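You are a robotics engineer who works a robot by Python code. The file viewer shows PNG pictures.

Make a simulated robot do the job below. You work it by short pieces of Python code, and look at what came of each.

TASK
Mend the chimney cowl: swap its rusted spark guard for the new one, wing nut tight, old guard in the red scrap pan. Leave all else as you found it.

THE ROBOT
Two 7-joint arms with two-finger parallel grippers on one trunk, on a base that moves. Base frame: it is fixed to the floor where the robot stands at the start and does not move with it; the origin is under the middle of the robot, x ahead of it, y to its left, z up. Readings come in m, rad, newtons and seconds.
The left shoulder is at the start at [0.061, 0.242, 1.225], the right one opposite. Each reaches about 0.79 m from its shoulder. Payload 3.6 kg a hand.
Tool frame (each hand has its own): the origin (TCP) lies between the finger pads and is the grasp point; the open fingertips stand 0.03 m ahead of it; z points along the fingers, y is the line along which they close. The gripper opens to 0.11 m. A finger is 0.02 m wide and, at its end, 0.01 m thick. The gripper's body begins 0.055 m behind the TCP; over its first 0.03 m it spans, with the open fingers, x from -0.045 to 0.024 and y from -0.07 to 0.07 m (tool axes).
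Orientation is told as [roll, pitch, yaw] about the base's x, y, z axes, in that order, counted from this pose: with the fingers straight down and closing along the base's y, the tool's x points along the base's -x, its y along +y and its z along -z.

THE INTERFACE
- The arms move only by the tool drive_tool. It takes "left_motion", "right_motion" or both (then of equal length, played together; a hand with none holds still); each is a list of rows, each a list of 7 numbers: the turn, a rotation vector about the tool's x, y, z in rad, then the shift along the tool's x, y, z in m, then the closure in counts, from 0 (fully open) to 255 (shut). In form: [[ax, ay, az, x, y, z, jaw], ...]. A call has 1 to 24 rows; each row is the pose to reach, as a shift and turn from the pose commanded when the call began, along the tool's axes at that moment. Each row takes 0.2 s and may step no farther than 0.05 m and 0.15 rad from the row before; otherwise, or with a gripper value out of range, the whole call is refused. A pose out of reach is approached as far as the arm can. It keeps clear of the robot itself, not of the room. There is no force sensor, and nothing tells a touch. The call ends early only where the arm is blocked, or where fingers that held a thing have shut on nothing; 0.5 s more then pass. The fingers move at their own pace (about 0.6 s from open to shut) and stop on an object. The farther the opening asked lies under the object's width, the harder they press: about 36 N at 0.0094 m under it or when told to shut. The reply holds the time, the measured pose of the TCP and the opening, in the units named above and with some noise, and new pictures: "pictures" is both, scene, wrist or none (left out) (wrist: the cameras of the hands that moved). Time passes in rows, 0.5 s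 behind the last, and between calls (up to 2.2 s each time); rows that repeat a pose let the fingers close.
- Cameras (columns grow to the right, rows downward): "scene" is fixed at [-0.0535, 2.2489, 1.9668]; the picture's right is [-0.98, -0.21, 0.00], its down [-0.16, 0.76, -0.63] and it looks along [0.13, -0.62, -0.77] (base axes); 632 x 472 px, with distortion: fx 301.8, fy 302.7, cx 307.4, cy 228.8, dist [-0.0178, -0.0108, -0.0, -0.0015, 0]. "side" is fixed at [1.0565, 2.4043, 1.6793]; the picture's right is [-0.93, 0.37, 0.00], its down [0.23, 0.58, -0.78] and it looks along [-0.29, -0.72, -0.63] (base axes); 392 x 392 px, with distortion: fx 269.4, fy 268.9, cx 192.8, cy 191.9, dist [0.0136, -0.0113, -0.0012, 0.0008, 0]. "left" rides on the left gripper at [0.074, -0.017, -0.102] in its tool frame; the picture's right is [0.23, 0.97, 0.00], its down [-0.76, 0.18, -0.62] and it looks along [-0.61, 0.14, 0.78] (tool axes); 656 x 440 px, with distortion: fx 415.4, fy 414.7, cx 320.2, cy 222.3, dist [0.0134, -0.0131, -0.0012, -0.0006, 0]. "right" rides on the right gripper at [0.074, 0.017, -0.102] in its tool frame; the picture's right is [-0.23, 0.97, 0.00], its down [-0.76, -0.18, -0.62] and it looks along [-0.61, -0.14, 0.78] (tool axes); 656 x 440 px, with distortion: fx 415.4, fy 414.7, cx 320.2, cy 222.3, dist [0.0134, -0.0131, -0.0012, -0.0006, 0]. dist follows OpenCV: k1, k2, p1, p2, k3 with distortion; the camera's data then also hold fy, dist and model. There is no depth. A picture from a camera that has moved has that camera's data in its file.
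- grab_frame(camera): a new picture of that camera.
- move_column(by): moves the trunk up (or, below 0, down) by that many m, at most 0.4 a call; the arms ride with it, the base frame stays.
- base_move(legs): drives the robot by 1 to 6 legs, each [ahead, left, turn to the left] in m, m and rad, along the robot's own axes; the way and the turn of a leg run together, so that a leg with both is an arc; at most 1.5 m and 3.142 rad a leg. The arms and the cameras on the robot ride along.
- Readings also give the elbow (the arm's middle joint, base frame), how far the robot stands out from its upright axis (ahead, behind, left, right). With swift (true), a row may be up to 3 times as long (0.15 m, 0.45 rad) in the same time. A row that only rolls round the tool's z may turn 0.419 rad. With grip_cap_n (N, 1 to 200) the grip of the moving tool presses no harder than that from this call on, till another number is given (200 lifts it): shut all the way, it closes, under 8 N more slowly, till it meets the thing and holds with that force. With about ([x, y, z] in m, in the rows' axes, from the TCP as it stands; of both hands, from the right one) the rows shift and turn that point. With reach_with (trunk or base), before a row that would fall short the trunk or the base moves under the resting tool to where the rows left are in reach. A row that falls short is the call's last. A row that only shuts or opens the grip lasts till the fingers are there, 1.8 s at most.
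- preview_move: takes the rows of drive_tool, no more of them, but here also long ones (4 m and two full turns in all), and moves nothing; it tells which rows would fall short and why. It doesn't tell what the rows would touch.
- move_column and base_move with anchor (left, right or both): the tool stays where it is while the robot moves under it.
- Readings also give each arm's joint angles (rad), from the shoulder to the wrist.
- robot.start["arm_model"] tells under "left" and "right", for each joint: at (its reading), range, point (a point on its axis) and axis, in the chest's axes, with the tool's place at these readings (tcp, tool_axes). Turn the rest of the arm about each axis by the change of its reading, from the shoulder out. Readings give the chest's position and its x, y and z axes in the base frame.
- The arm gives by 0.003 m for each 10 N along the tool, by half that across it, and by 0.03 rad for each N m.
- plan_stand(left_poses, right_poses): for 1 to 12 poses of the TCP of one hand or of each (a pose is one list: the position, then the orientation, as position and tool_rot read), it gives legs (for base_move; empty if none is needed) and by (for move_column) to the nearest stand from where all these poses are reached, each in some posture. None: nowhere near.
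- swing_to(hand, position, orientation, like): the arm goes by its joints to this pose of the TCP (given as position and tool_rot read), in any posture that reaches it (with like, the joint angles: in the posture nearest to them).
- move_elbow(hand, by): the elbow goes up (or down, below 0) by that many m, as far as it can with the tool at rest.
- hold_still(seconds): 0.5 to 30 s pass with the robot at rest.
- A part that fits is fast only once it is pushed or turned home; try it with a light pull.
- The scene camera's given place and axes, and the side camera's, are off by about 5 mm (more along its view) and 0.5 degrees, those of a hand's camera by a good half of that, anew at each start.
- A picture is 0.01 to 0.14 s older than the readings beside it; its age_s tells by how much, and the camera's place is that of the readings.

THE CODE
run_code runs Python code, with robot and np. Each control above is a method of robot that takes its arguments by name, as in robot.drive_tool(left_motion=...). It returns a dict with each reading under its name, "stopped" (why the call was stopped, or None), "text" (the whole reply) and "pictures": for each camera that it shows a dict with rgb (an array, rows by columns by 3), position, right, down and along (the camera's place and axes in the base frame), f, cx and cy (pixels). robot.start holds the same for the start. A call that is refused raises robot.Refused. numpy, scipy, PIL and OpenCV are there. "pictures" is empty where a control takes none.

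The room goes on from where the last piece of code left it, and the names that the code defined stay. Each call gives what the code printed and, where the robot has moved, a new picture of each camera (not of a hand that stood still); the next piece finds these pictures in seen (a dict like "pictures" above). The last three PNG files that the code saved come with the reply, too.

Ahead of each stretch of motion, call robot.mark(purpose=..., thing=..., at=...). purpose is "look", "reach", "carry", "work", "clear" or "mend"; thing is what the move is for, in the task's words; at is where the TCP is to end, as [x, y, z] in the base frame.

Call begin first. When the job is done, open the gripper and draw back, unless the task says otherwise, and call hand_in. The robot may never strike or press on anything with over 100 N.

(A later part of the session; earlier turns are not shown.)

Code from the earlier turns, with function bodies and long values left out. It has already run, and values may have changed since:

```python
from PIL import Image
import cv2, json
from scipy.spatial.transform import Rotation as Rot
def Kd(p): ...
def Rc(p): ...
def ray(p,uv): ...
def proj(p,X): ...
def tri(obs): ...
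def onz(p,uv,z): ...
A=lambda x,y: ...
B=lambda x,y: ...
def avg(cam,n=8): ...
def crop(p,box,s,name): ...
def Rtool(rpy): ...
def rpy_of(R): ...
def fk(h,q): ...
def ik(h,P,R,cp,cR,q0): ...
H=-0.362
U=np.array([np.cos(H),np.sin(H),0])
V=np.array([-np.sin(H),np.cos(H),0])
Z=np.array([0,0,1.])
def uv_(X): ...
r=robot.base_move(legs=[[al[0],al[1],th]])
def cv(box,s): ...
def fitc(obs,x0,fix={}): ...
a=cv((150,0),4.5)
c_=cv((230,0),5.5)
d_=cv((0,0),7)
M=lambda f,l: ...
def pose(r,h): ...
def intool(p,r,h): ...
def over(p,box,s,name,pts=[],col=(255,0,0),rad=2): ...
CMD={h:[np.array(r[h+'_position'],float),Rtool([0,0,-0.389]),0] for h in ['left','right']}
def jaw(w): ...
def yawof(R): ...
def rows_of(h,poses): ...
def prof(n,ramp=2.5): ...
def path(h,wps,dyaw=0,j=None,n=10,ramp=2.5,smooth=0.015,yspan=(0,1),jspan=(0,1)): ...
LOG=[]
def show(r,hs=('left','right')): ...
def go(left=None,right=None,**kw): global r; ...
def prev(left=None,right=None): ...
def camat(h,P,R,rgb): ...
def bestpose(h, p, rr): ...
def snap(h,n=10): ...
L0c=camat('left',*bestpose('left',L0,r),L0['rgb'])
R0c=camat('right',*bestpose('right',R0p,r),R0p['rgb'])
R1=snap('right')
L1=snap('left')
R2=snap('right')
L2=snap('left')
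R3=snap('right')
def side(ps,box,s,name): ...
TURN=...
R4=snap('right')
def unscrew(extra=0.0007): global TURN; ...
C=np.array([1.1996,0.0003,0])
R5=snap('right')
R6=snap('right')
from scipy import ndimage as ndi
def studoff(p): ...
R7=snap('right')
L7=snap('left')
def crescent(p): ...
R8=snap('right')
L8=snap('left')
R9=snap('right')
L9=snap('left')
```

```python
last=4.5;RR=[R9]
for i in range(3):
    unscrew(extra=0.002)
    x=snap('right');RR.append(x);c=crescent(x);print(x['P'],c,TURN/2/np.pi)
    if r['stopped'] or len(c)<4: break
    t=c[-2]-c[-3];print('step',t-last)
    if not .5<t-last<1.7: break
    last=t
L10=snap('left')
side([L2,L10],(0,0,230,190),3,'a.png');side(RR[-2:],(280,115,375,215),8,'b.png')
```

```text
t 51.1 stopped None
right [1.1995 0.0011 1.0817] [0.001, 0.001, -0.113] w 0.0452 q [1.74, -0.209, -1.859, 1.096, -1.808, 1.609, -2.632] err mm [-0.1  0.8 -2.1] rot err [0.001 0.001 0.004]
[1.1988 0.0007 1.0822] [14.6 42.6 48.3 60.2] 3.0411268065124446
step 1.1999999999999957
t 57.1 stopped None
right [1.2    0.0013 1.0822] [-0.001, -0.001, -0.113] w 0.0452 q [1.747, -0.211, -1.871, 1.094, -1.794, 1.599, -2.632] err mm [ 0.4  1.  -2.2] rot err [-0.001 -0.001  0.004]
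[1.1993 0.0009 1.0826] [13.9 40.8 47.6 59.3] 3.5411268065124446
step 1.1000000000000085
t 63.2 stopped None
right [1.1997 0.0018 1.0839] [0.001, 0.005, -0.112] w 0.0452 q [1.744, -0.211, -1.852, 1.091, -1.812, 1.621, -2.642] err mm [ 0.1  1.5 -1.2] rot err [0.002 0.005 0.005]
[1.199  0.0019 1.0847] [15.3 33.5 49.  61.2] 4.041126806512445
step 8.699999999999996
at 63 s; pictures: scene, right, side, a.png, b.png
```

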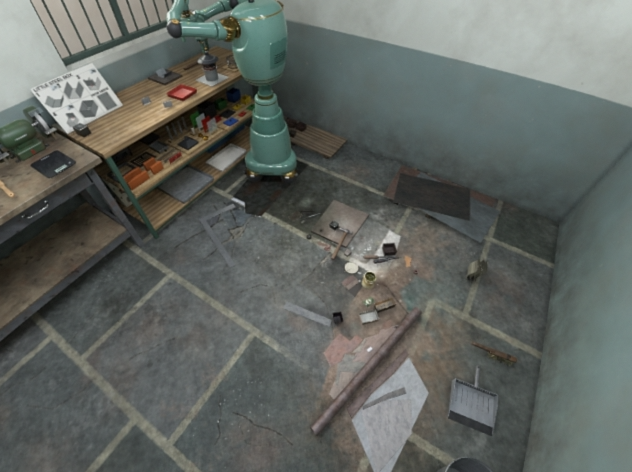

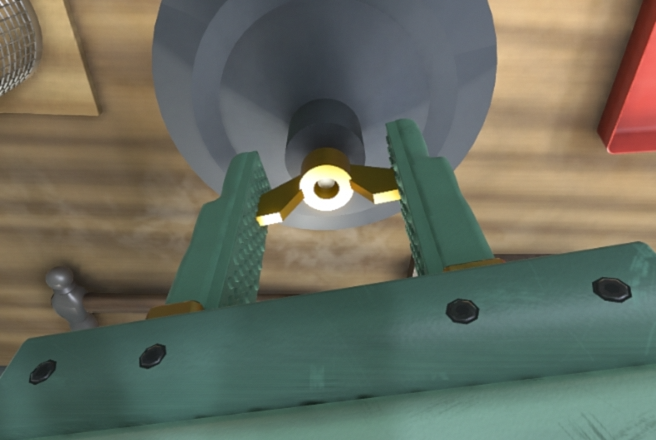

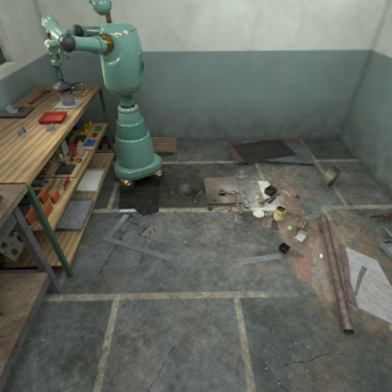

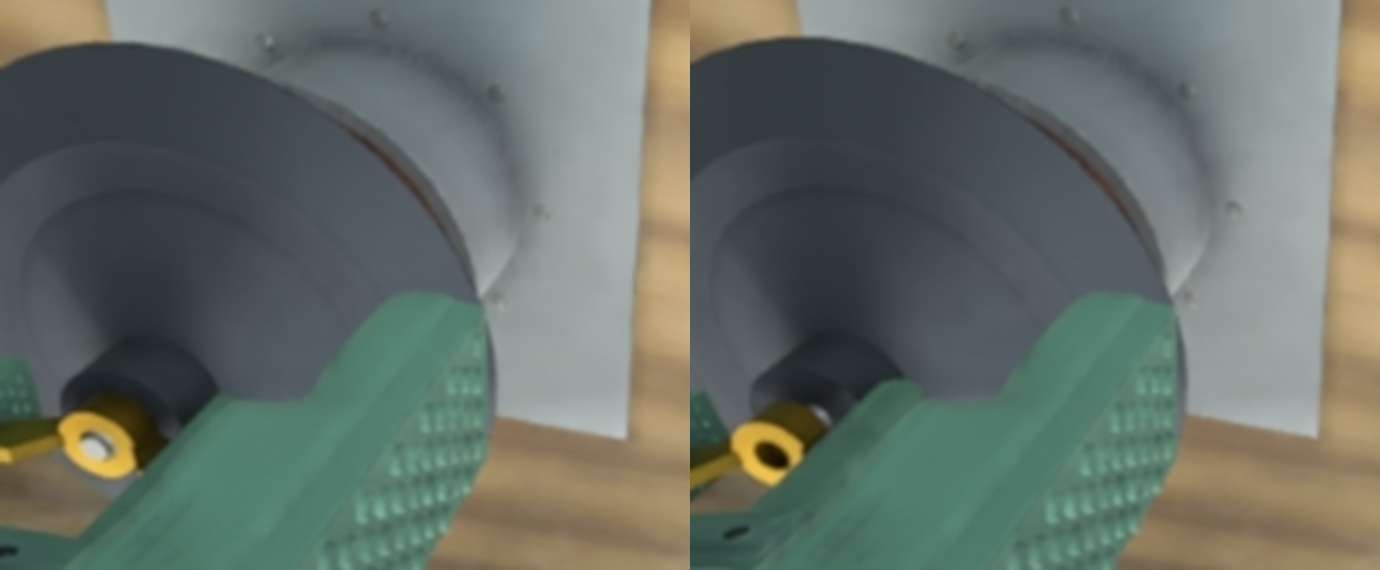

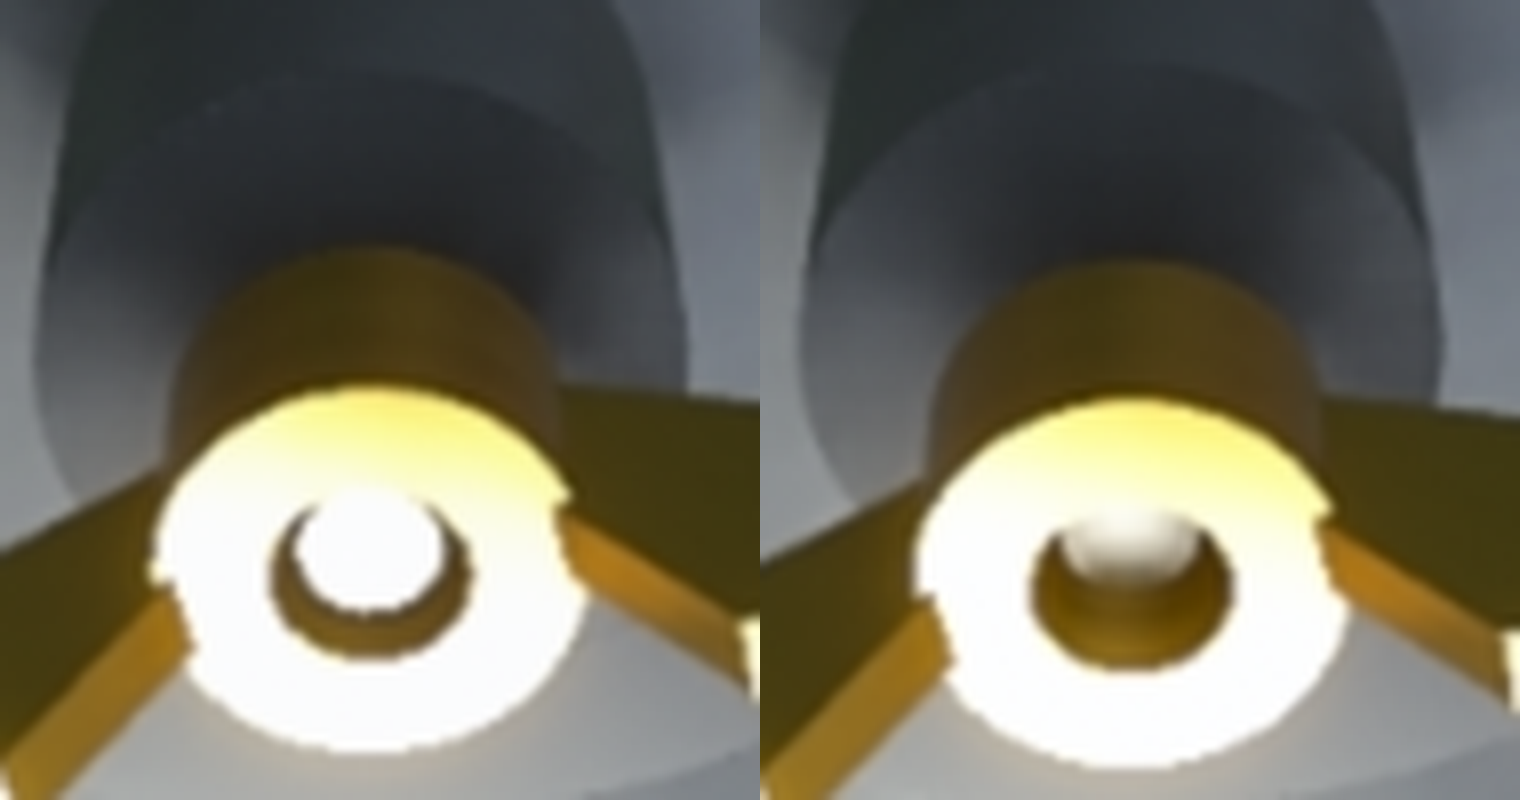

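```python
RFREE=RR[-1];NUTCMD=list(CMD['right']);print(NUTCMD[0],yawof(NUTCMD[1]))
def ortho(p,z,du=(-.16,.36),dv=(-.5,.6),res=.001):
    a_=np.arange(du[1],du[0],-res);b2=np.arange(dv[1],dv[0],-res);Aa,Bb=np.meshgrid(a_,b2,indexing='ij')
    X=C+Aa[...,None]*U+Bb[...,None]*V+Z*z
    c=(X.reshape(-1,3)-p['position'])@Rc(p).T;ok=(c[:,2]>.02)&(np.abs(c[:,0]/c[:,2])<1)&(np.abs(c[:,1]/c[:,2])<.8)
    uv=proj(p,X.reshape(-1,3));uv[~ok]=-10;uv=uv.reshape(*Aa.shape,2).astype(np.float32)
    return cv2.remap(p['rgb'],uv[...,0],uv[...,1],cv2.INTER_CUBIC)
print('card corner',tri([(L0c,d_(740,868)),(R0c,c_(961,621)),(R1,(548.5,51.5)),(RFREE,(99,116))]))
for u0,u1 in [((443,83),(331,43)),((569,98),(471,60)),((413,195),(316,170)),((518,203),(432,181)),((303,248),(210,231)),((406,262),(325,245))]:
    X,er=tri([(L0c,u0),(L1,u1)]);print(uv_(X),er)
print('plate',uv_(onz(L1,(209,146),.863)),uv_(onz(L0c,a(875,167),.863)))
o=ortho(L1,.861);o2=ortho(L0c,.861);o3=ortho(R0c,.861);o[:,620:]=o2[:,620:];o[:,700:]=o3[:,700:]
cv2.circle(o,(600-150,360-140),80,(255,255,0),1)
Image.fromarray(o).save('a.png');crop(L1,(140,20,480,290),3.2,'b.png')
print(r['chest position'],r['robot x, y, heading'],uv_(np.r_[r['robot x, y, heading'][:2],0]))
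```

```text
[1.1996 0.0003 1.0851] -0.1165926535897926
card corner (array([ 1.1523, -0.1402,  0.9708]), [array([-11. ,  -3.5]), array([ 57.3, -28.2]), array([ 36.1, -73.7]), array([-59.4, -30.3])])
[-0.0677  0.2235  0.8593] [array([-0.2,  0.5]), array([ 0.2, -0.6])]
[-0.0815  0.3854  0.8595] [array([-0.2,  0.3]), array([ 0.1, -0.3])]
[0.0886 0.2375 0.8754] [array([-0.1,  0.5]), array([ 0.1, -0.5])]
[0.0791 0.3995 0.8645] [array([-0.4,  1.1]), array([ 0.3, -1.2])]
[0.2306 0.1023 0.8662] [array([-0.2,  1.1]), array([ 0.2, -1.2])]
[0.2357 0.2811 0.8541] [array([-0. ,  0.2]), array([ 0. , -0.2])]
plate [0.0894 0.0946 0.863 ] [-0.0969  0.0918  0.863 ]
[0.7585, 0.0612, 1.3055] [0.7383, 0.0721, -0.388] [-0.4568 -0.0962  0.    ]
at 63 s; pictures: a.png, b.png
```

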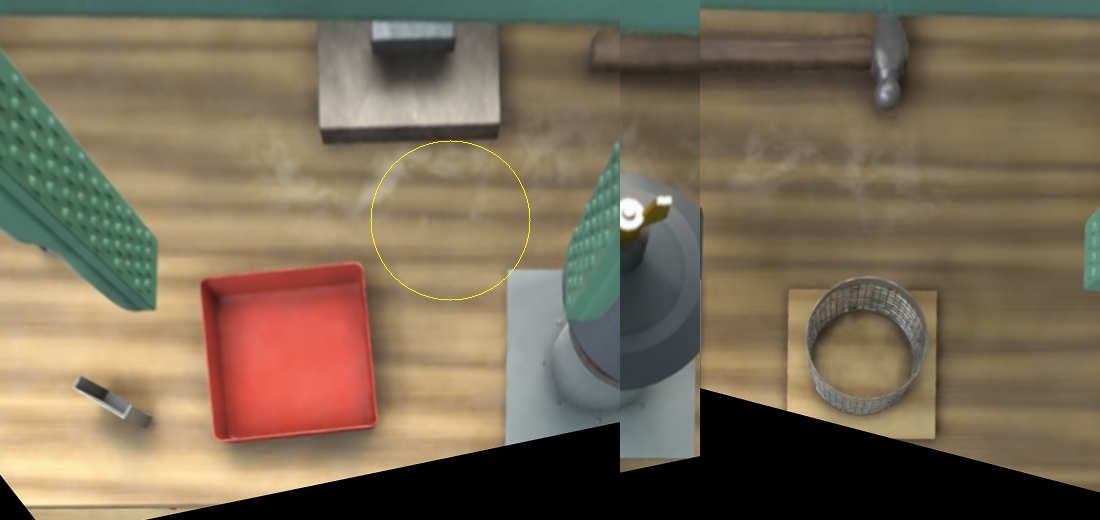

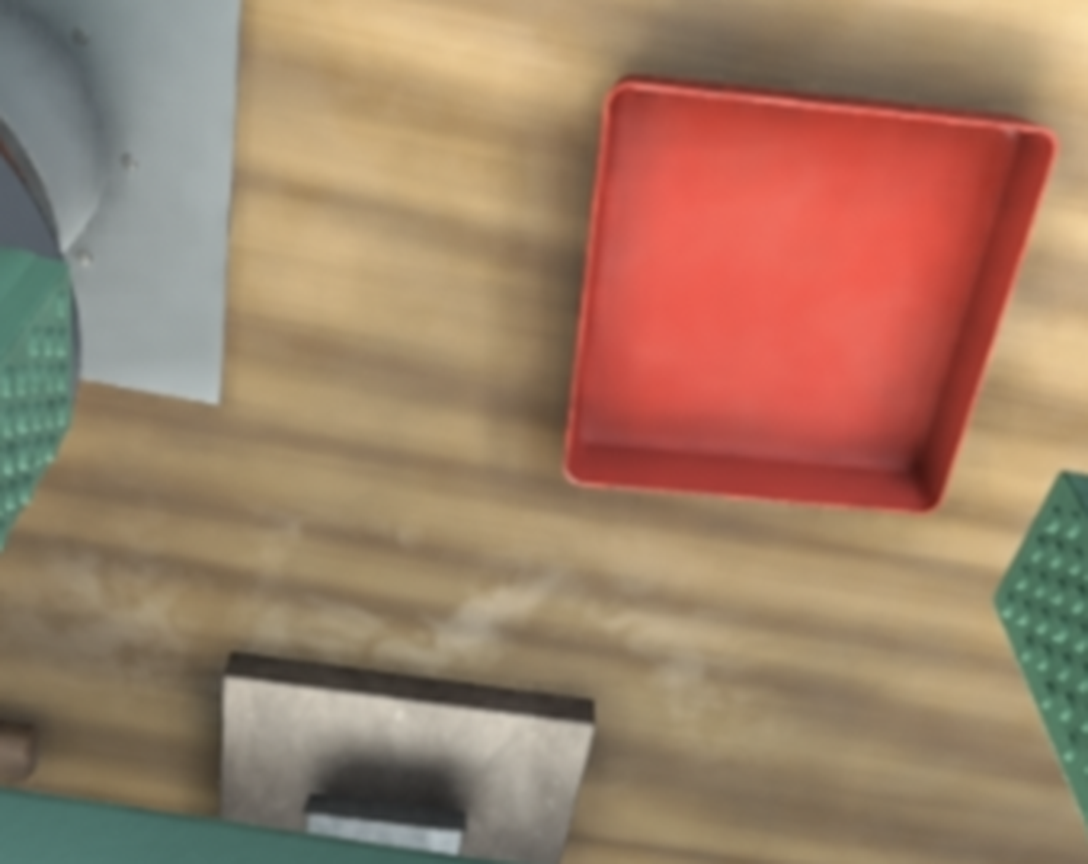

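```python
ims=[]
for p,c in [(RFREE,(99,116)),(R4,(95,116)),(R1,(548,51)),(R2,(576,68)),(R3,(525,145)),(RFREE,(606,146)),(R1,(108,151)),(R2,(87,176))]:
    ims.append(over(p,(c[0]-16,c[1]-16,c[0]+16,c[1]+16),10,None))
Image.fromarray(np.vstack([np.hstack(ims[:4]),np.hstack(ims[4:])])).save('a.png')
X,er=tri([(L0c,d_(740,868)),(R0c,c_(961,621)),(RFREE,(99,116))]);print(uv_(X),er)
X,er=tri([(L0c,(415,193)),(L1,(317.5,169.5)),(RFREE,(603,143))]);print('pan far right',uv_(X),er)
X,er=tri([(L0c,(443,84)),(L1,(331,45)),(R1,(110,151)),(R2,(89,176))]);print('pan near right',uv_(X),er)
```

```text
[ 0.0742 -0.1881  0.8547] [array([1.5, 0.6]), array([-0.3,  0.2]), array([-2. , -0.9])]
pan far right [0.0857 0.2394 0.8728] [array([-0.5,  0. ]), array([ 0.4, -2.6]), array([0.6, 4. ])]
pan near right [-0.069   0.2229  0.8735] [array([2.4, 2.6]), array([ 0.1, -0.3]), array([ 2.7, -1.7]), array([2.2, 1.6])]
at 63 s; pictures: a.png
```

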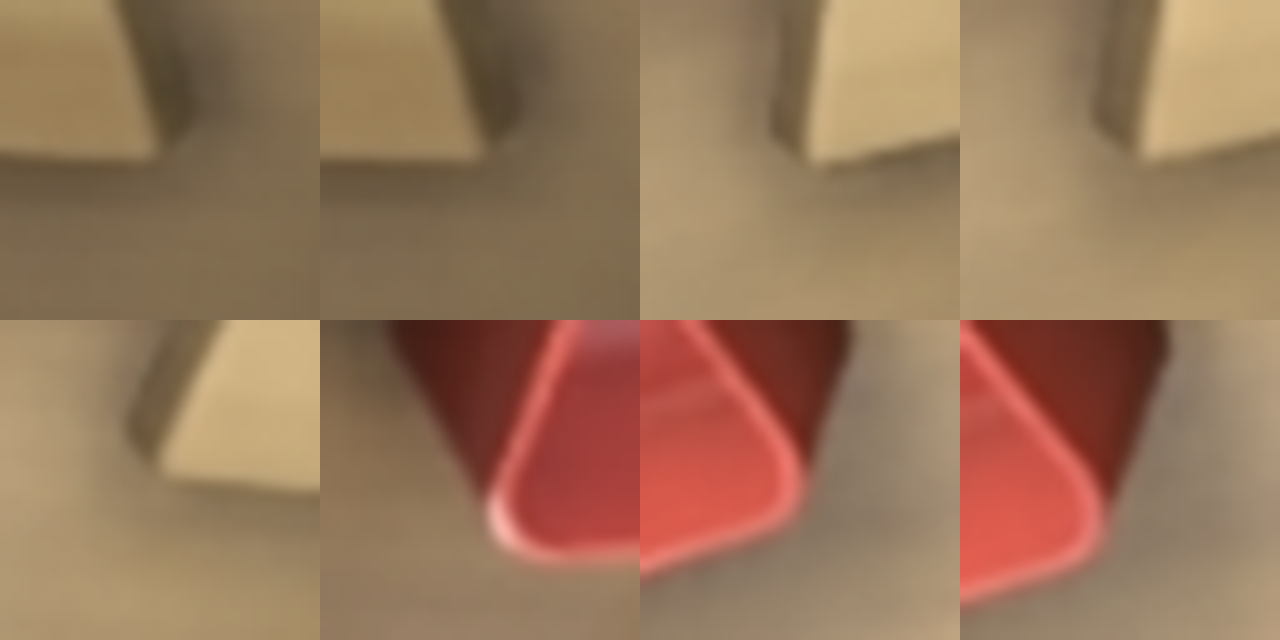

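```python
def B_(du,dv,z): return C+U*du+V*dv+Z*z
def tik(h,P,rpy):
    q,e_=ik(h,np.array(P),Rtool(rpy),np.array(r['chest position']),np.array(r['chest axes']).T,np.array(r[h+'_joint angles']));print(h,uv_(P),np.round(rpy,2),q.round(2),round(e_,3))
PARK=B_(-0.09,-0.52,1.15)
tik('right',PARK,[0,0,-0.8])
for P,y in [(B_(0,0,1.06),H),(B_(.138,.162,.918),H),(B_(.138,.162,1.14),H),(B_(0,0,1.06),H+.2),(B_(.138,.162,.918),H+.2),(B_(.138,.162,1.14),H+.2)]: tik('left',P,[0,-.35,y])
P0=CMD['right'][0];R_=CMD['right'][1];j=CMD['right'][2]
up=[(P0+Z*dz,R_,j) for dz in (.004,.011,.022)]
save=list(CMD['right']);CMD['right']=list(up[-1])
p=up+path('right',[P0+Z*.06,PARK],dyaw=-0.7,n=16,ramp=2,smooth=.02,yspan=(.08,1))
CMD['right']=save
robot.mark(purpose='carry',thing='wing nut',at=PARK.tolist())
go(right=p)
L11=snap('left');crop(L11,(0,80,110,180),8,'a.png')
```

```text
right [-0.09 -0.52  1.15] [ 0.   0.  -0.8] [ 2.    1.4  -1.86  1.98 -2.13  1.97 -2.8 ] 0.0
left [0.   0.   1.06] [ 0.   -0.35 -0.36] [ 1.64  0.56 -1.79  1.99 -2.49  1.6  -2.08] 0.0
left [0.138 0.162 0.918] [ 0.   -0.35 -0.36] [ 1.29  0.65 -1.69  1.23 -2.28  1.07 -2.64] 0.0
left [0.138 0.162 1.14 ] [ 0.   -0.35 -0.36] [ 1.72  0.78 -1.65  1.49 -2.2   1.54 -2.82] 0.0
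left [0.   0.   1.06] [ 0.   -0.35 -0.16] [ 1.66  0.52 -1.82  1.96 -2.5   1.67 -1.9 ] 0.0
left [0.138 0.162 0.918] [ 0.   -0.35 -0.16] [ 1.31  0.62 -1.73  1.22 -2.34  1.12 -2.4 ] 0.0
left [0.138 0.162 1.14 ] [ 0.   -0.35 -0.16] [ 1.74  0.75 -1.69  1.48 -2.25  1.59 -2.62] 0.0
t 67.4 stopped None
right [ 0.9314 -0.4537  1.149 ] [0.003, 0.005, -0.819] w 0.0452 q [2.208, 1.382, -2.098, 1.983, -2.072, 1.906, -2.754] err mm [ 0.1  0.4 -1. ] rot err [ 0.006  0.001 -0.002]
at 67 s; pictures: scene, right, side, a.png
```

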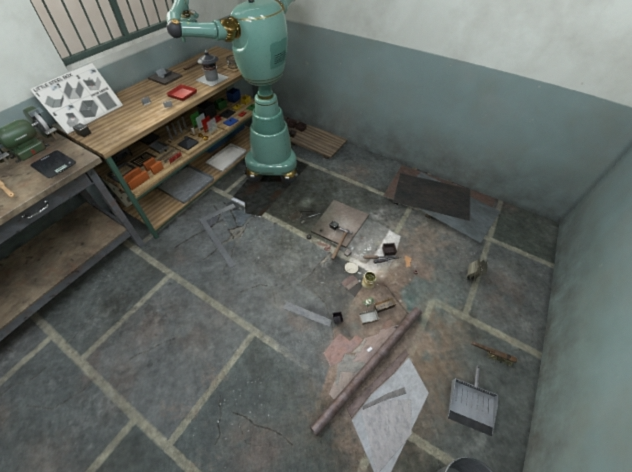

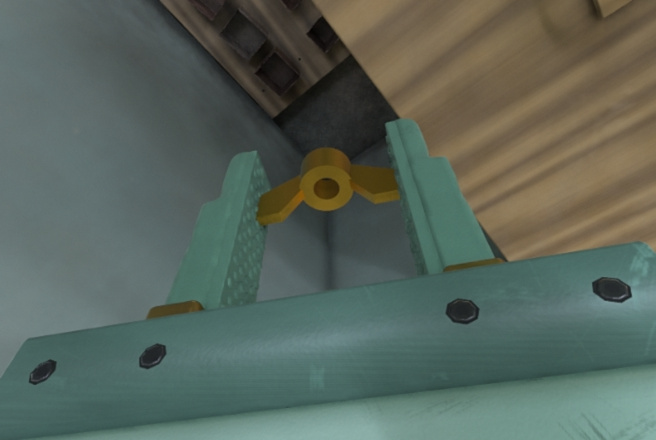

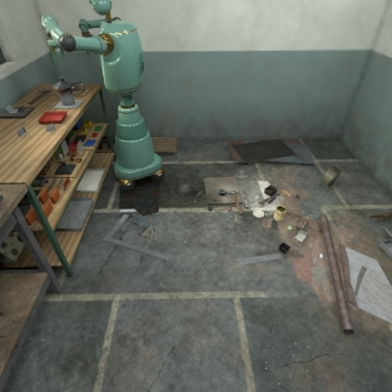

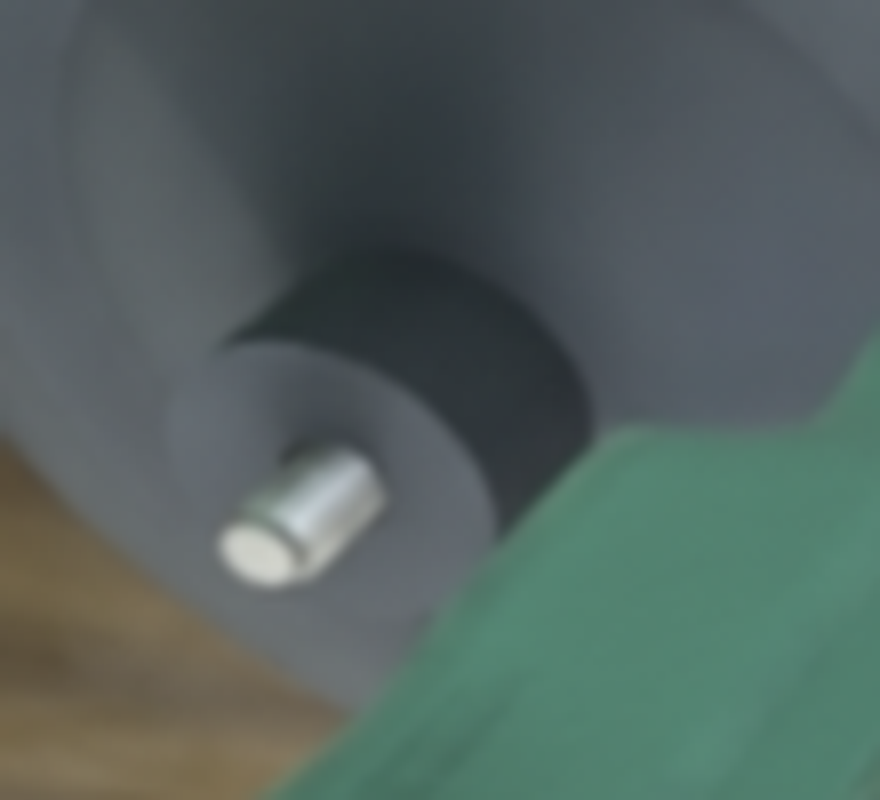

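```python
def pathR(h,wps,R=None,j=None,n=10,ramp=2.5,smooth=0.015,yspan=(0,1),jspan=(0,1)):
    p=path(h,wps,0,j,n,ramp,smooth,jspan=jspan);Rb=CMD[h][1]
    if R is None: return p
    rv=Rot.from_matrix(R@Rb.T).as_rotvec()
    return [(P,Rot.from_rotvec(rv*np.clip((s-yspan[0])/(yspan[1]-yspan[0]),0,1)).as_matrix()@Rb,jj) for (P,_,jj),s in zip(p,prof(n,ramp))]
er=np.array([np.array(x['left_position'])-c['left'][0] for x,c in LOG]);print(er.mean(0),er.std(0))
er=np.array([Rot.from_matrix(Rtool(x['left_tool_rot'])@c['left'][1].T).as_rotvec() for x,c in LOG]);print(er.mean(0),er.std(0))
RH=Rtool([0,-.35,H+.1]);C=np.array([1.1994,0.0006,0])
PH=C+Z*1.046-RH[:,2]*0.019
robot.mark(purpose='reach',thing='hat of the cowl',at=PH.tolist())
go(left=pathR('left',[PH+Z*.06,PH],R=RH,j=jaw(.052),n=15,ramp=3.5,smooth=.018,yspan=(0,.85),jspan=(0,.8)))
L12=snap('left');print(L12['P']);over(L12,(200,70,440,240),4.5,'a.png',[C+Z*1.066]+[C+Z*z+.015*np.array([np.cos(t),np.sin(t),0]) for z in(1.03,1.0515) for t in np.arange(0,6.28,.4)])
```

```text
[ 0.0003  0.0015 -0.0002] [0.0006 0.0006 0.0008]
[0.0002 0.0011 0.0011] [0.001  0.0011 0.0007]
t 70.8 stopped None
left [1.1918 0.0019 1.0641] [0.0, -0.349, -0.261] w 0.0528 q [1.628, 0.546, -1.773, 2.005, -2.529, 1.688, -1.995] err mm [-1.3 -0.4  0.3] rot err [0.    0.001 0.001]
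[1.1909 0.0028 1.0633]
at 71 s; pictures: scene, left, side, a.png
```

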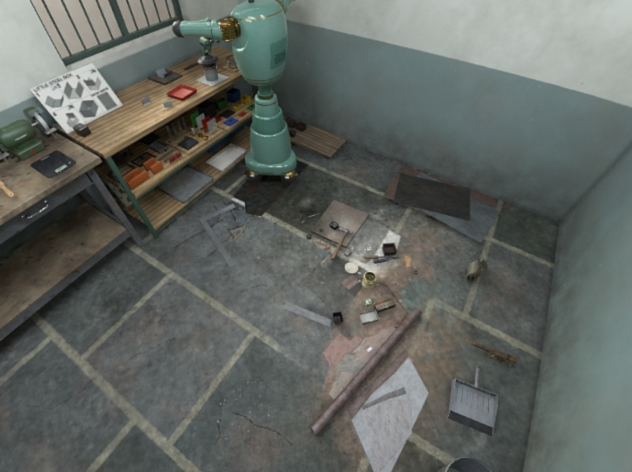

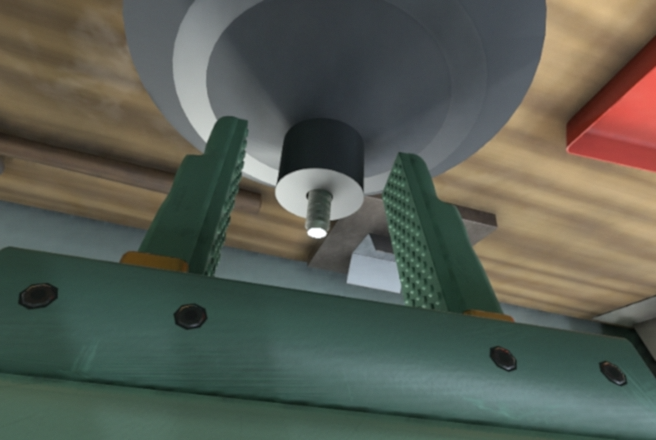

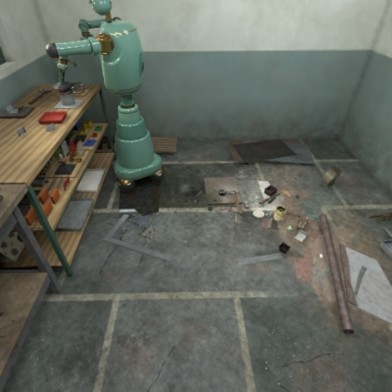

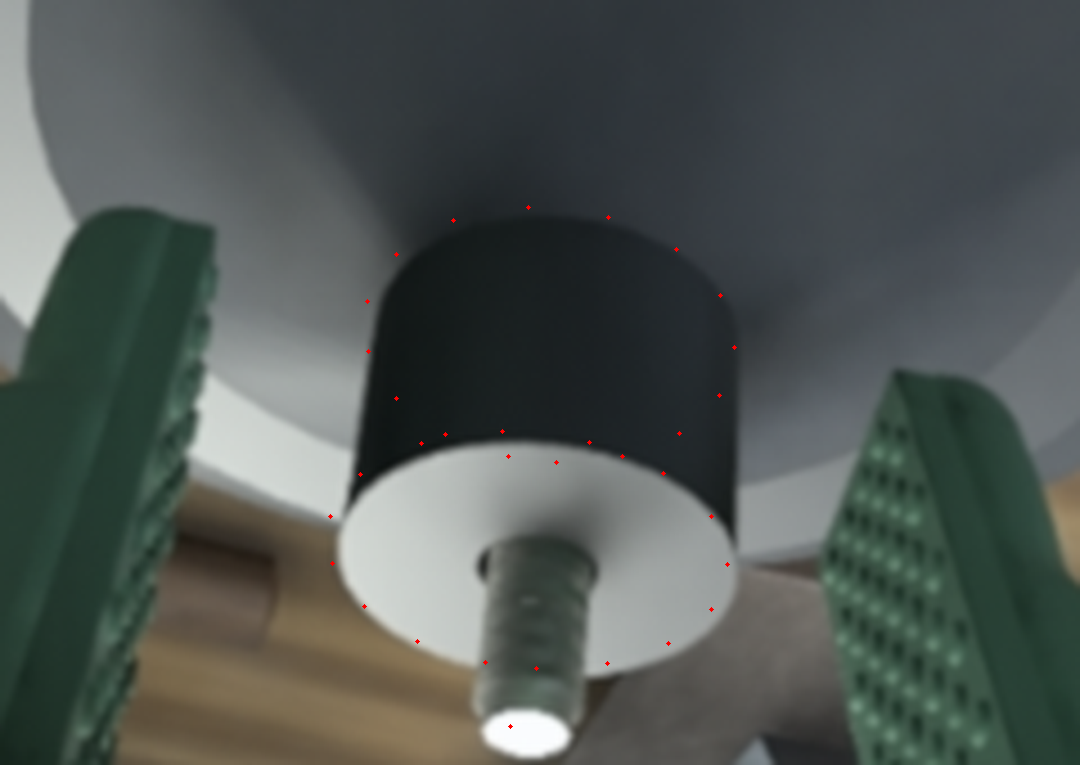

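```python
g_=cv((200,70),4.5)
bt=fitc([(L12,M(g_,[(338,548),(365,490),(440,452),(520,441),(620,457),(700,503),(738,570),(700,640),(620,675),(440,655),(370,610)]))],[1.2,0,1.05,.015],{3:.015});print(bt, RH.T@(bt[0][:3]-L12['P']))
print('stud',onz(L12,g_(527,733),1.0665))
P1=PH+U*0.001+V*0.001
go(left=[(P1,RH,jaw(.040)),(P1,RH,jaw(.019))])
L13=snap('left');print(L13['P'],rpy_of(L13['R']));HATCMD=list(CMD['left']);crop(L13,(200,70,440,240),4.5,'a.png')
```

```text
(array([1.1995, 0.0016, 1.0524, 0.015 ]), 0.15) [-0.0043  0.0011  0.0132]
stud [1.1994 0.0019 1.0665]
t 71.4 stopped None
left [1.1936 0.0036 1.0644] [0.001, -0.349, -0.262] w 0.0299 q [1.63, 0.55, -1.773, 2.002, -2.525, 1.684, -2.002] err mm [-0.8  0.7  0.6] rot err [0.001 0.001 0.   ]
[1.1926 0.0043 1.0641] [ 0.0012 -0.349  -0.2619]
at 71 s; pictures: scene, left, side, a.png
```

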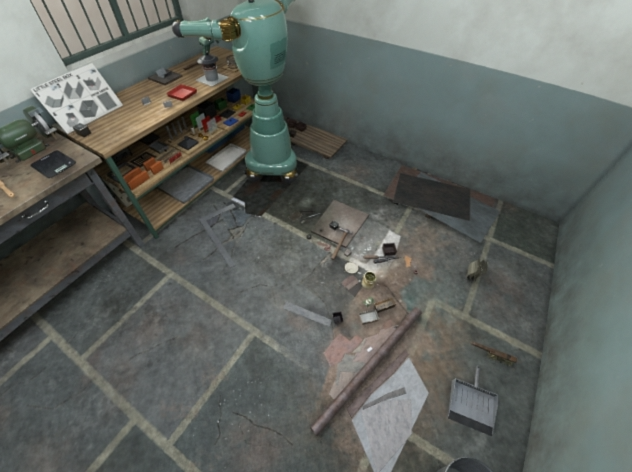

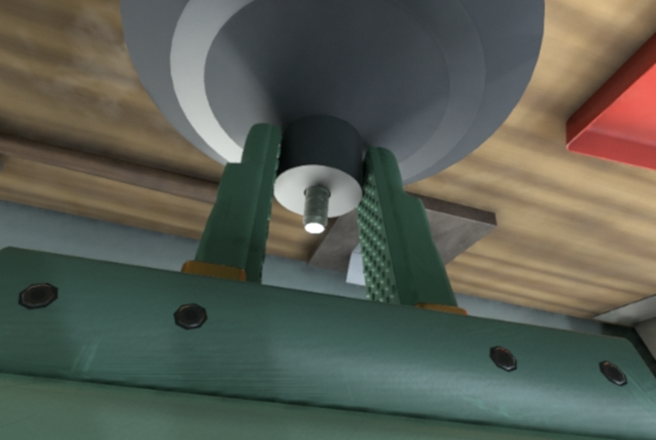

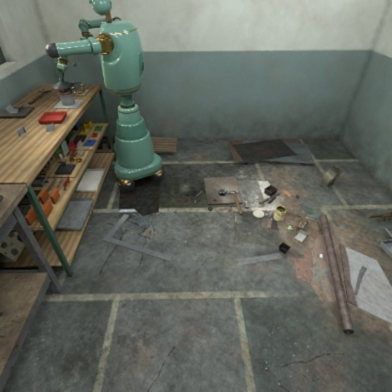

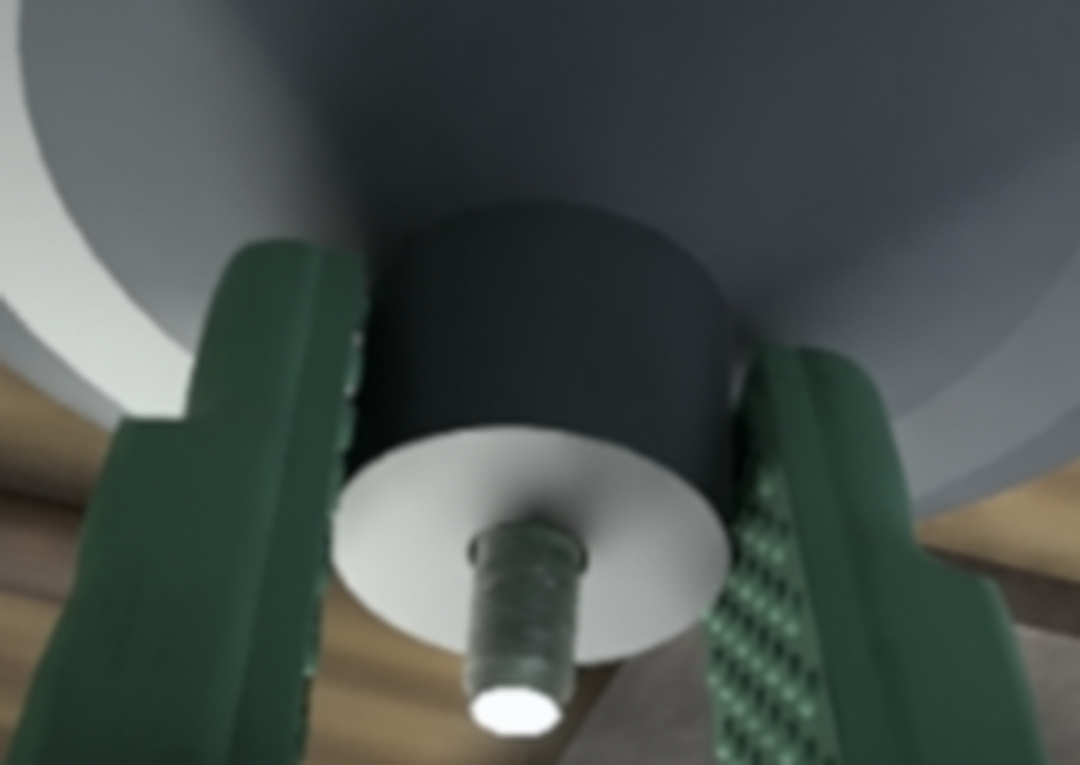

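```python
HOFF=U*0.138+V*0.162
robot.mark(purpose='carry',thing='hat of the cowl',at=(P1+HOFF-Z*0.145).tolist())
go(left=pathR('left',[P1+Z*0.095],n=9,ramp=4))
L14=snap('left');sc=avg('scene',12);sd=avg('side',12)
Image.fromarray(np.hstack([over(sc,(185,30,245,95),12,None),over(sd,(40,55,100,120),12,None)])).save('a.png');crop(L14,(200,70,440,240),4.5,'b.png')
```

```text
t 73.5 stopped None
left [1.1942 0.0033 1.1593] [0.0, -0.348, -0.264] w 0.0299 q [1.833, 0.562, -1.688, 2.018, -2.339, 1.805, -2.112] err mm [-0.2  0.4  0.5] rot err [ 0.001  0.002 -0.002]
at 74 s; pictures: scene, left, side, a.png, b.png
```

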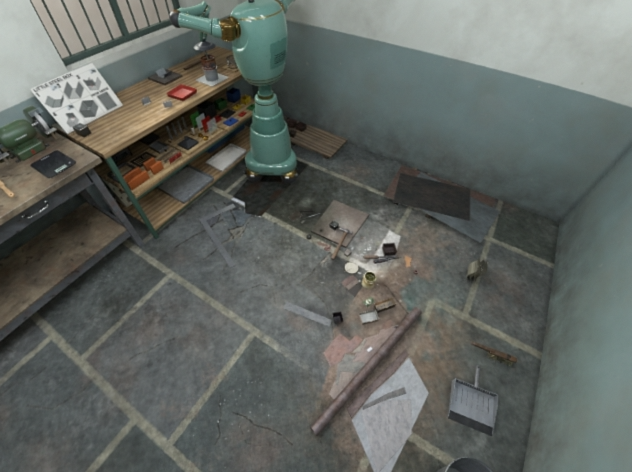

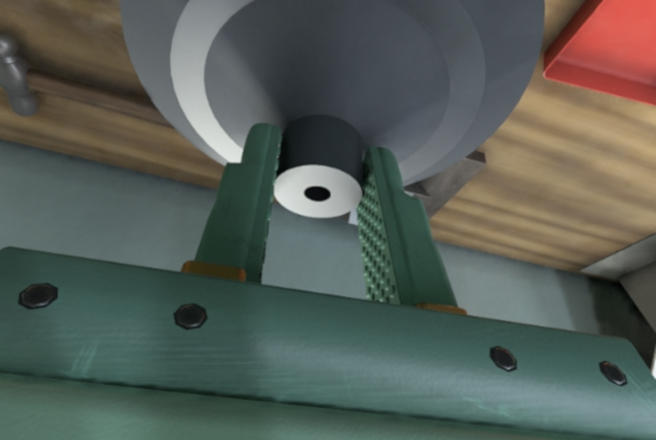

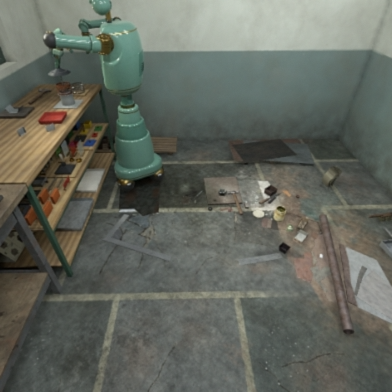

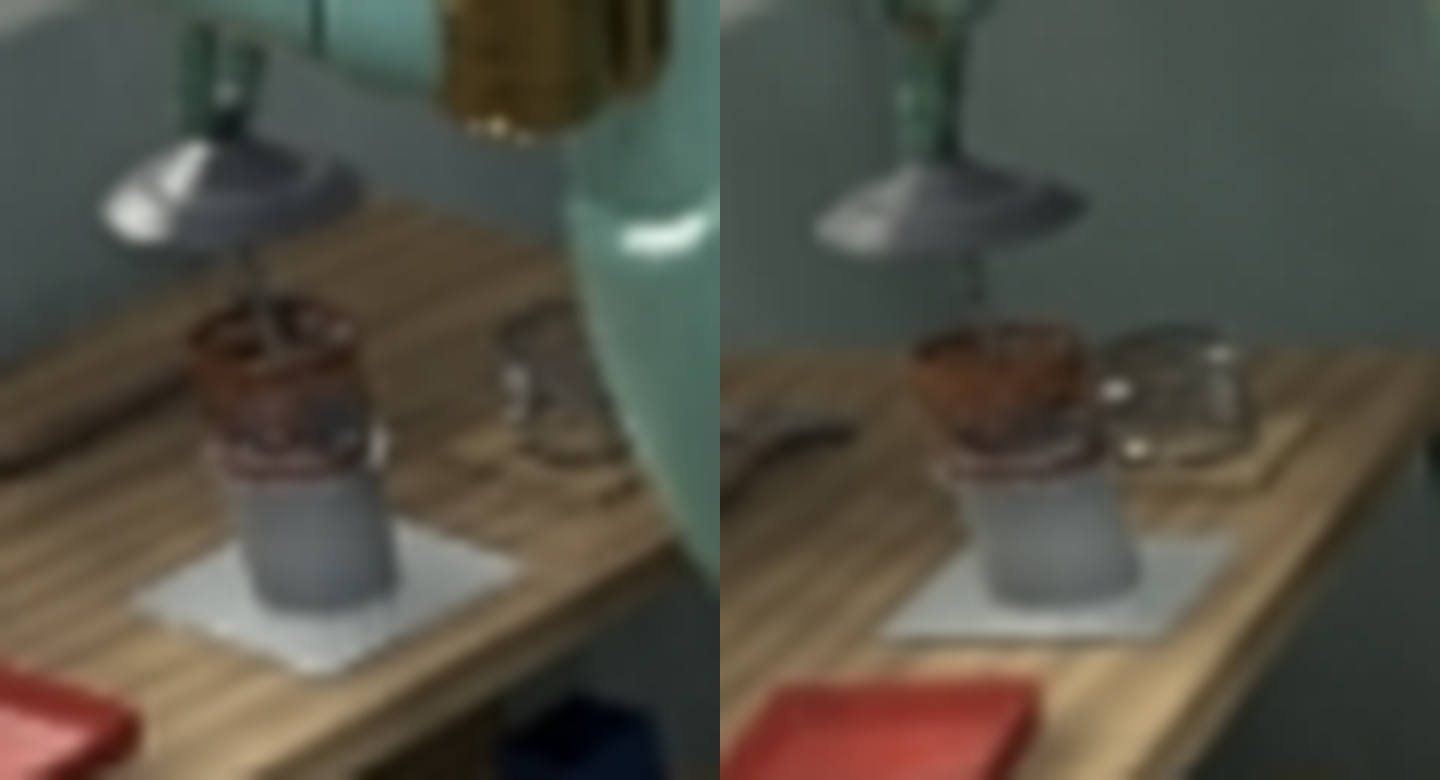

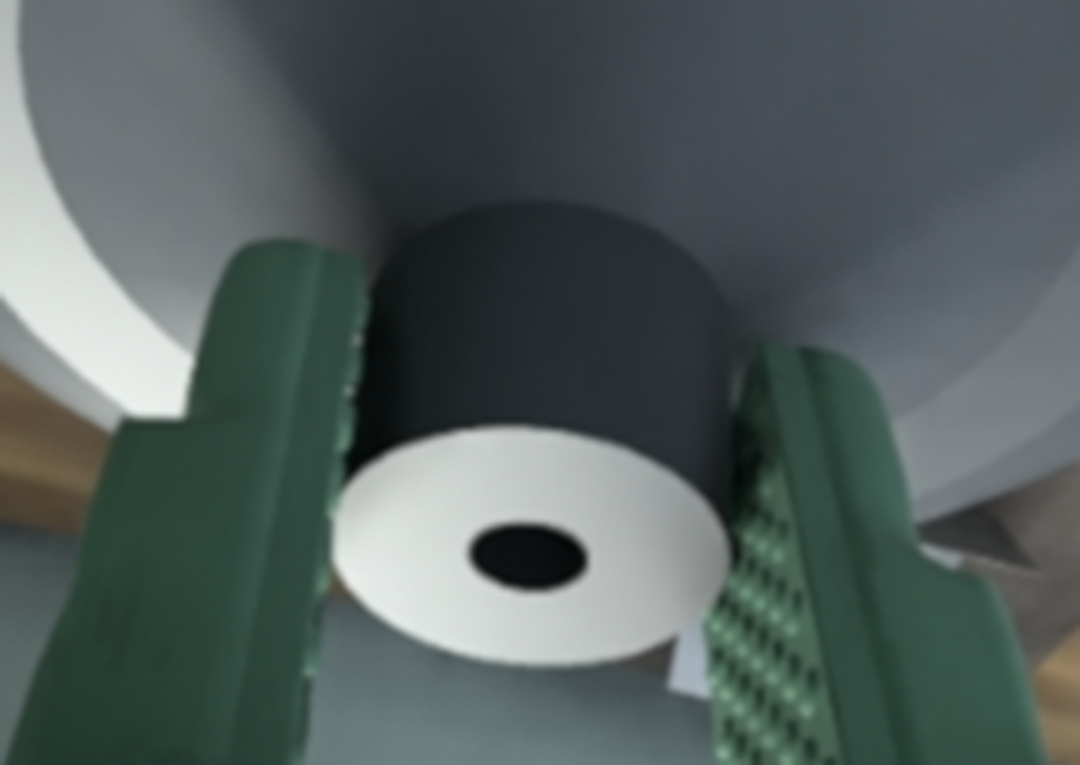

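```python
Pt=P1+HOFF
go(left=pathR('left',[P1+HOFF*0.55+Z*0.095,Pt+Z*0.04,Pt-Z*0.122],n=15,ramp=4,smooth=.025))
L15=snap('left');print(L15['P']);crop(L15,(0,0,656,300),2,'a.png')
```

```text
t 76.9 stopped None
left [1.3801 0.1051 0.9428] [0.001, -0.351, -0.262] w 0.0299 q [1.36, 0.677, -1.735, 1.321, -2.321, 1.14, -2.492] err mm [-0.7 -0.4  1. ] rot err [ 0.001 -0.001  0.   ]
[1.3796 0.1059 0.9419]
at 77 s; pictures: scene, left, side, a.png
```

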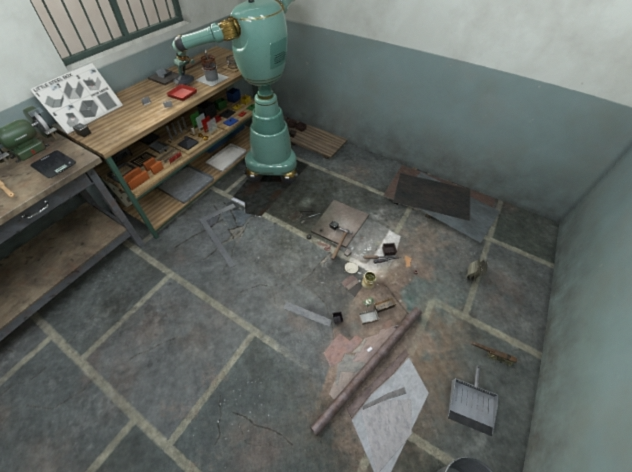

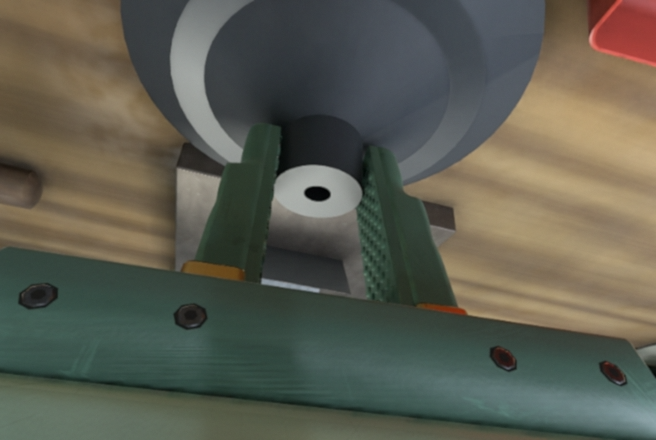

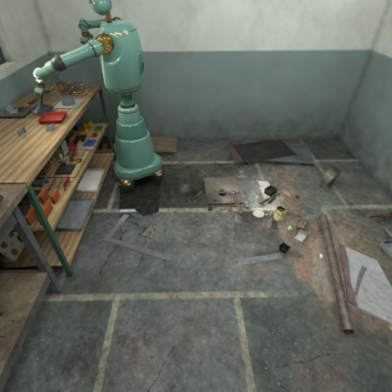

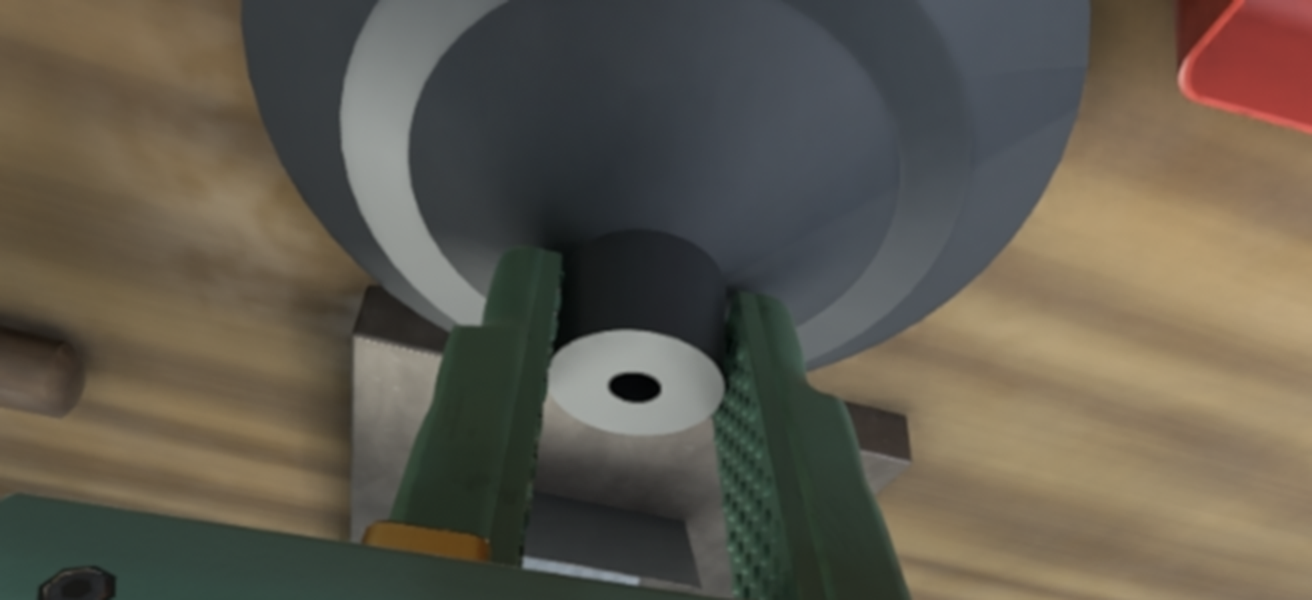

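```python
h2=cv((0,0),2);k_=cv((140,20),3.2)
for nm,u,v in [('slab R bottom',(368,285),(230,654)),('slab R top',(353,335),(225,674)),('slab L bottom',(906,416),(592,701)),('slab L top',(911,460),(594,723))]:
    X,er=tri([(L15,h2(*u)),(L1,k_(*v))]);print(nm,uv_(X),er)
X,er=tri([(L15,h2(1186,92)),(L1,k_(568,480))]);print('pan',uv_(X),er)
rimp=M(h2,[(241,5),(250,85),(290,185),(368,285),(440,330),(830,364),(920,318),(1020,230),(1075,120),(1090,20)])
x,e_=fitc([(L15,rimp)],[1.38,.1,.87,.08],{3:.08});print('rim',uv_(x[:3]),e_)
x,e_=fitc([(L15,M(g_,[(332,535),(360,476),(430,438),(515,426),(610,441),(690,487),(731,555),(695,625),(610,662),(435,645),(365,598)]))],[1.38,.1,.93,.015],{3:.015});print('boss',uv_(x[:3]),e_)
print('plate',uv_(onz(L1,k_(219,404),.853)))
```

```text
slab R bottom [0.2359 0.1016 0.8464] [array([-2.3, -0.5]), array([0.9, 0.1])]
slab R top [0.2268 0.1037 0.872 ] [array([-1.9, -0.4]), array([0.7, 0.1])]
slab L bottom [0.2242 0.2782 0.8522] [array([-0.8,  0.8]), array([ 0.2, -0.4])]
slab L top [0.2246 0.2789 0.8685] [array([-0.4,  0.4]), array([ 0.1, -0.2])]
pan [0.0854 0.238  0.8827] [array([ 1. , -2.6]), array([0. , 0.6])]
rim [0.141  0.1622 0.873 ] 0.95
boss [0.1395 0.1635 0.9301] 0.15
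plate [0.0956 0.0914 0.853 ]
at 77 s; pictures: none, as the robot has not moved
```

```python
go(left=pathR('left',[CMD['left'][0]-Z*0.0245-U*0.001],n=4,ramp=2))
L16=snap('left');print(L16['P']);side([L15,L16],(100,0,560,240),1.7,'a.png')
```

```text
t 78.0 stopped None
left [1.3797 0.1059 0.9218] [-0.009, -0.346, -0.259] w 0.0299 q [1.312, 0.654, -1.73, 1.267, -2.316, 1.089, -2.487] err mm [-0.2  0.   4.5] rot err [-0.007  0.006 -0.   ]
[1.3793 0.1059 0.9205]
at 78 s; pictures: scene, left, side, a.png
```

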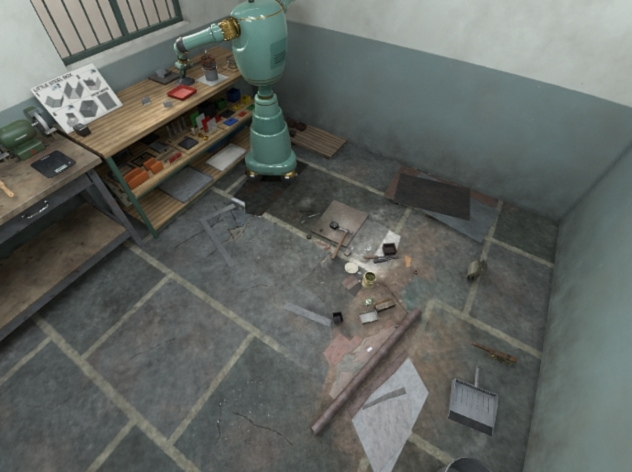

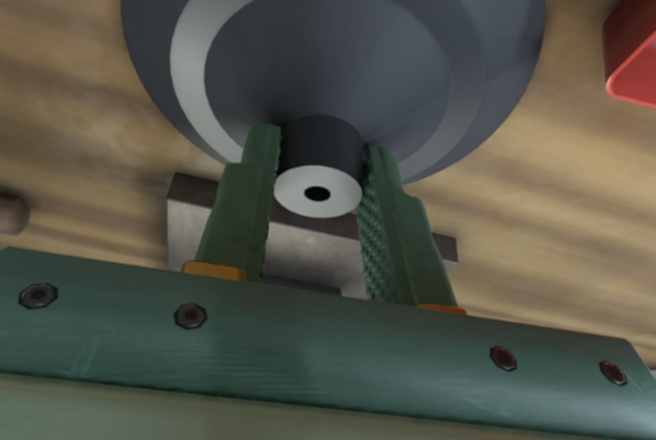

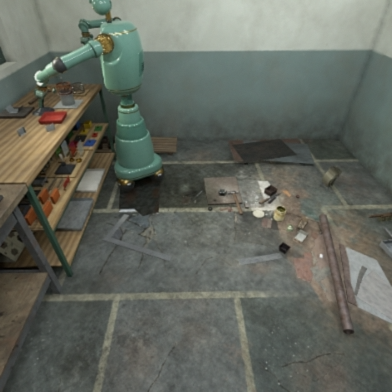

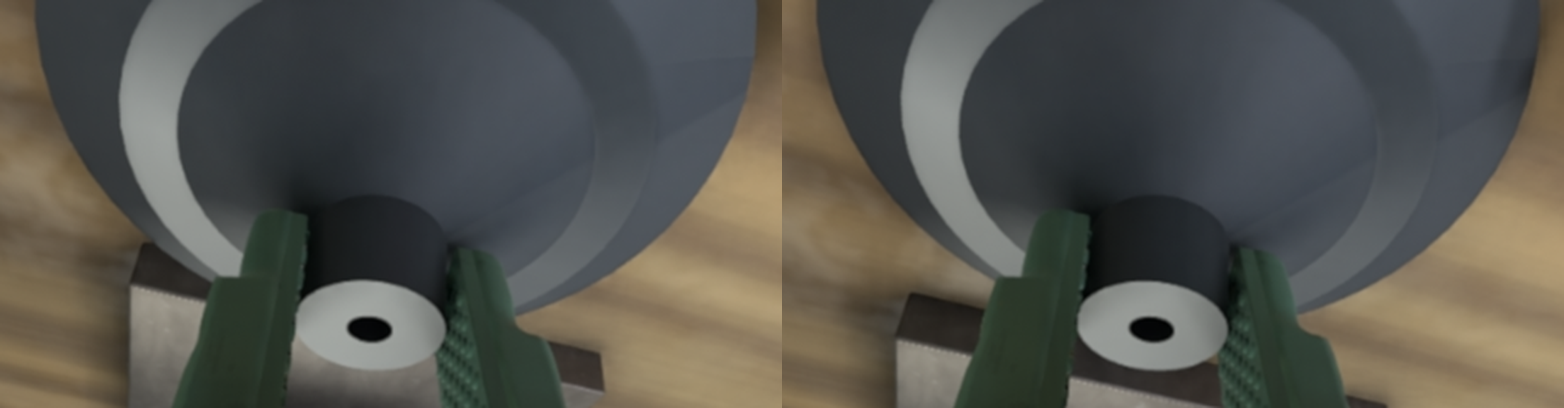

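```python
HATDOWN=list(CMD['left']);P0=CMD['left'][0]
YG=H+.1;RG=Rtool([0,0,YG]);CL=np.array([1.1997,0.0012,0])
Pg=CL+RG[:,1]*0.052
robot.mark(purpose='clear',thing='hat of the cowl',at=(P0+Z*.05).tolist())
go(left=[(P0+Z*.002,RH,jaw(.026)),(P0+Z*.002,RH,jaw(.046))],pictures='none')
L17=snap('left');print(L17['P'],rpy_of(L17['R']))
robot.mark(purpose='reach',thing='rusted spark guard',at=(Pg+Z*1.02).tolist())
go(left=pathR('left',[P0+Z*.07,B_(.06,.105,1.085),Pg+Z*1.085],R=RG,j=jaw(.026),n=13,ramp=3.5,smooth=.02,yspan=(.12,1),jspan=(.4,.9)))
L18=snap('left');print(L18['P']);side([L16,L17],(100,0,560,240),1.7,'a.png');crop(L18,(50,0,400,200),4,'b.png')
```

```text
t 78.5 stopped None
left [1.3788 0.106  0.9203] [0.001, -0.347, -0.26] w 0.0462 q [1.314, 0.653, -1.733, 1.269, -2.323, 1.093, -2.484] err mm [-1.1  0.1  1. ] rot err [0.002 0.003 0.002]
[1.3788 0.1061 0.9197] [-0.     -0.3468 -0.2607]
t 81.5 stopped None
left [1.2135 0.0508 1.0849] [0.0, 0.002, -0.259] w 0.0276 q [1.665, 0.668, -1.709, 1.822, -2.112, 1.747, -2.396] err mm [ 0.3 -0.6 -0.1] rot err [0.001 0.002 0.003]
[1.2127 0.0517 1.0855]
at 82 s; pictures: scene, left, side, a.png, b.png
```

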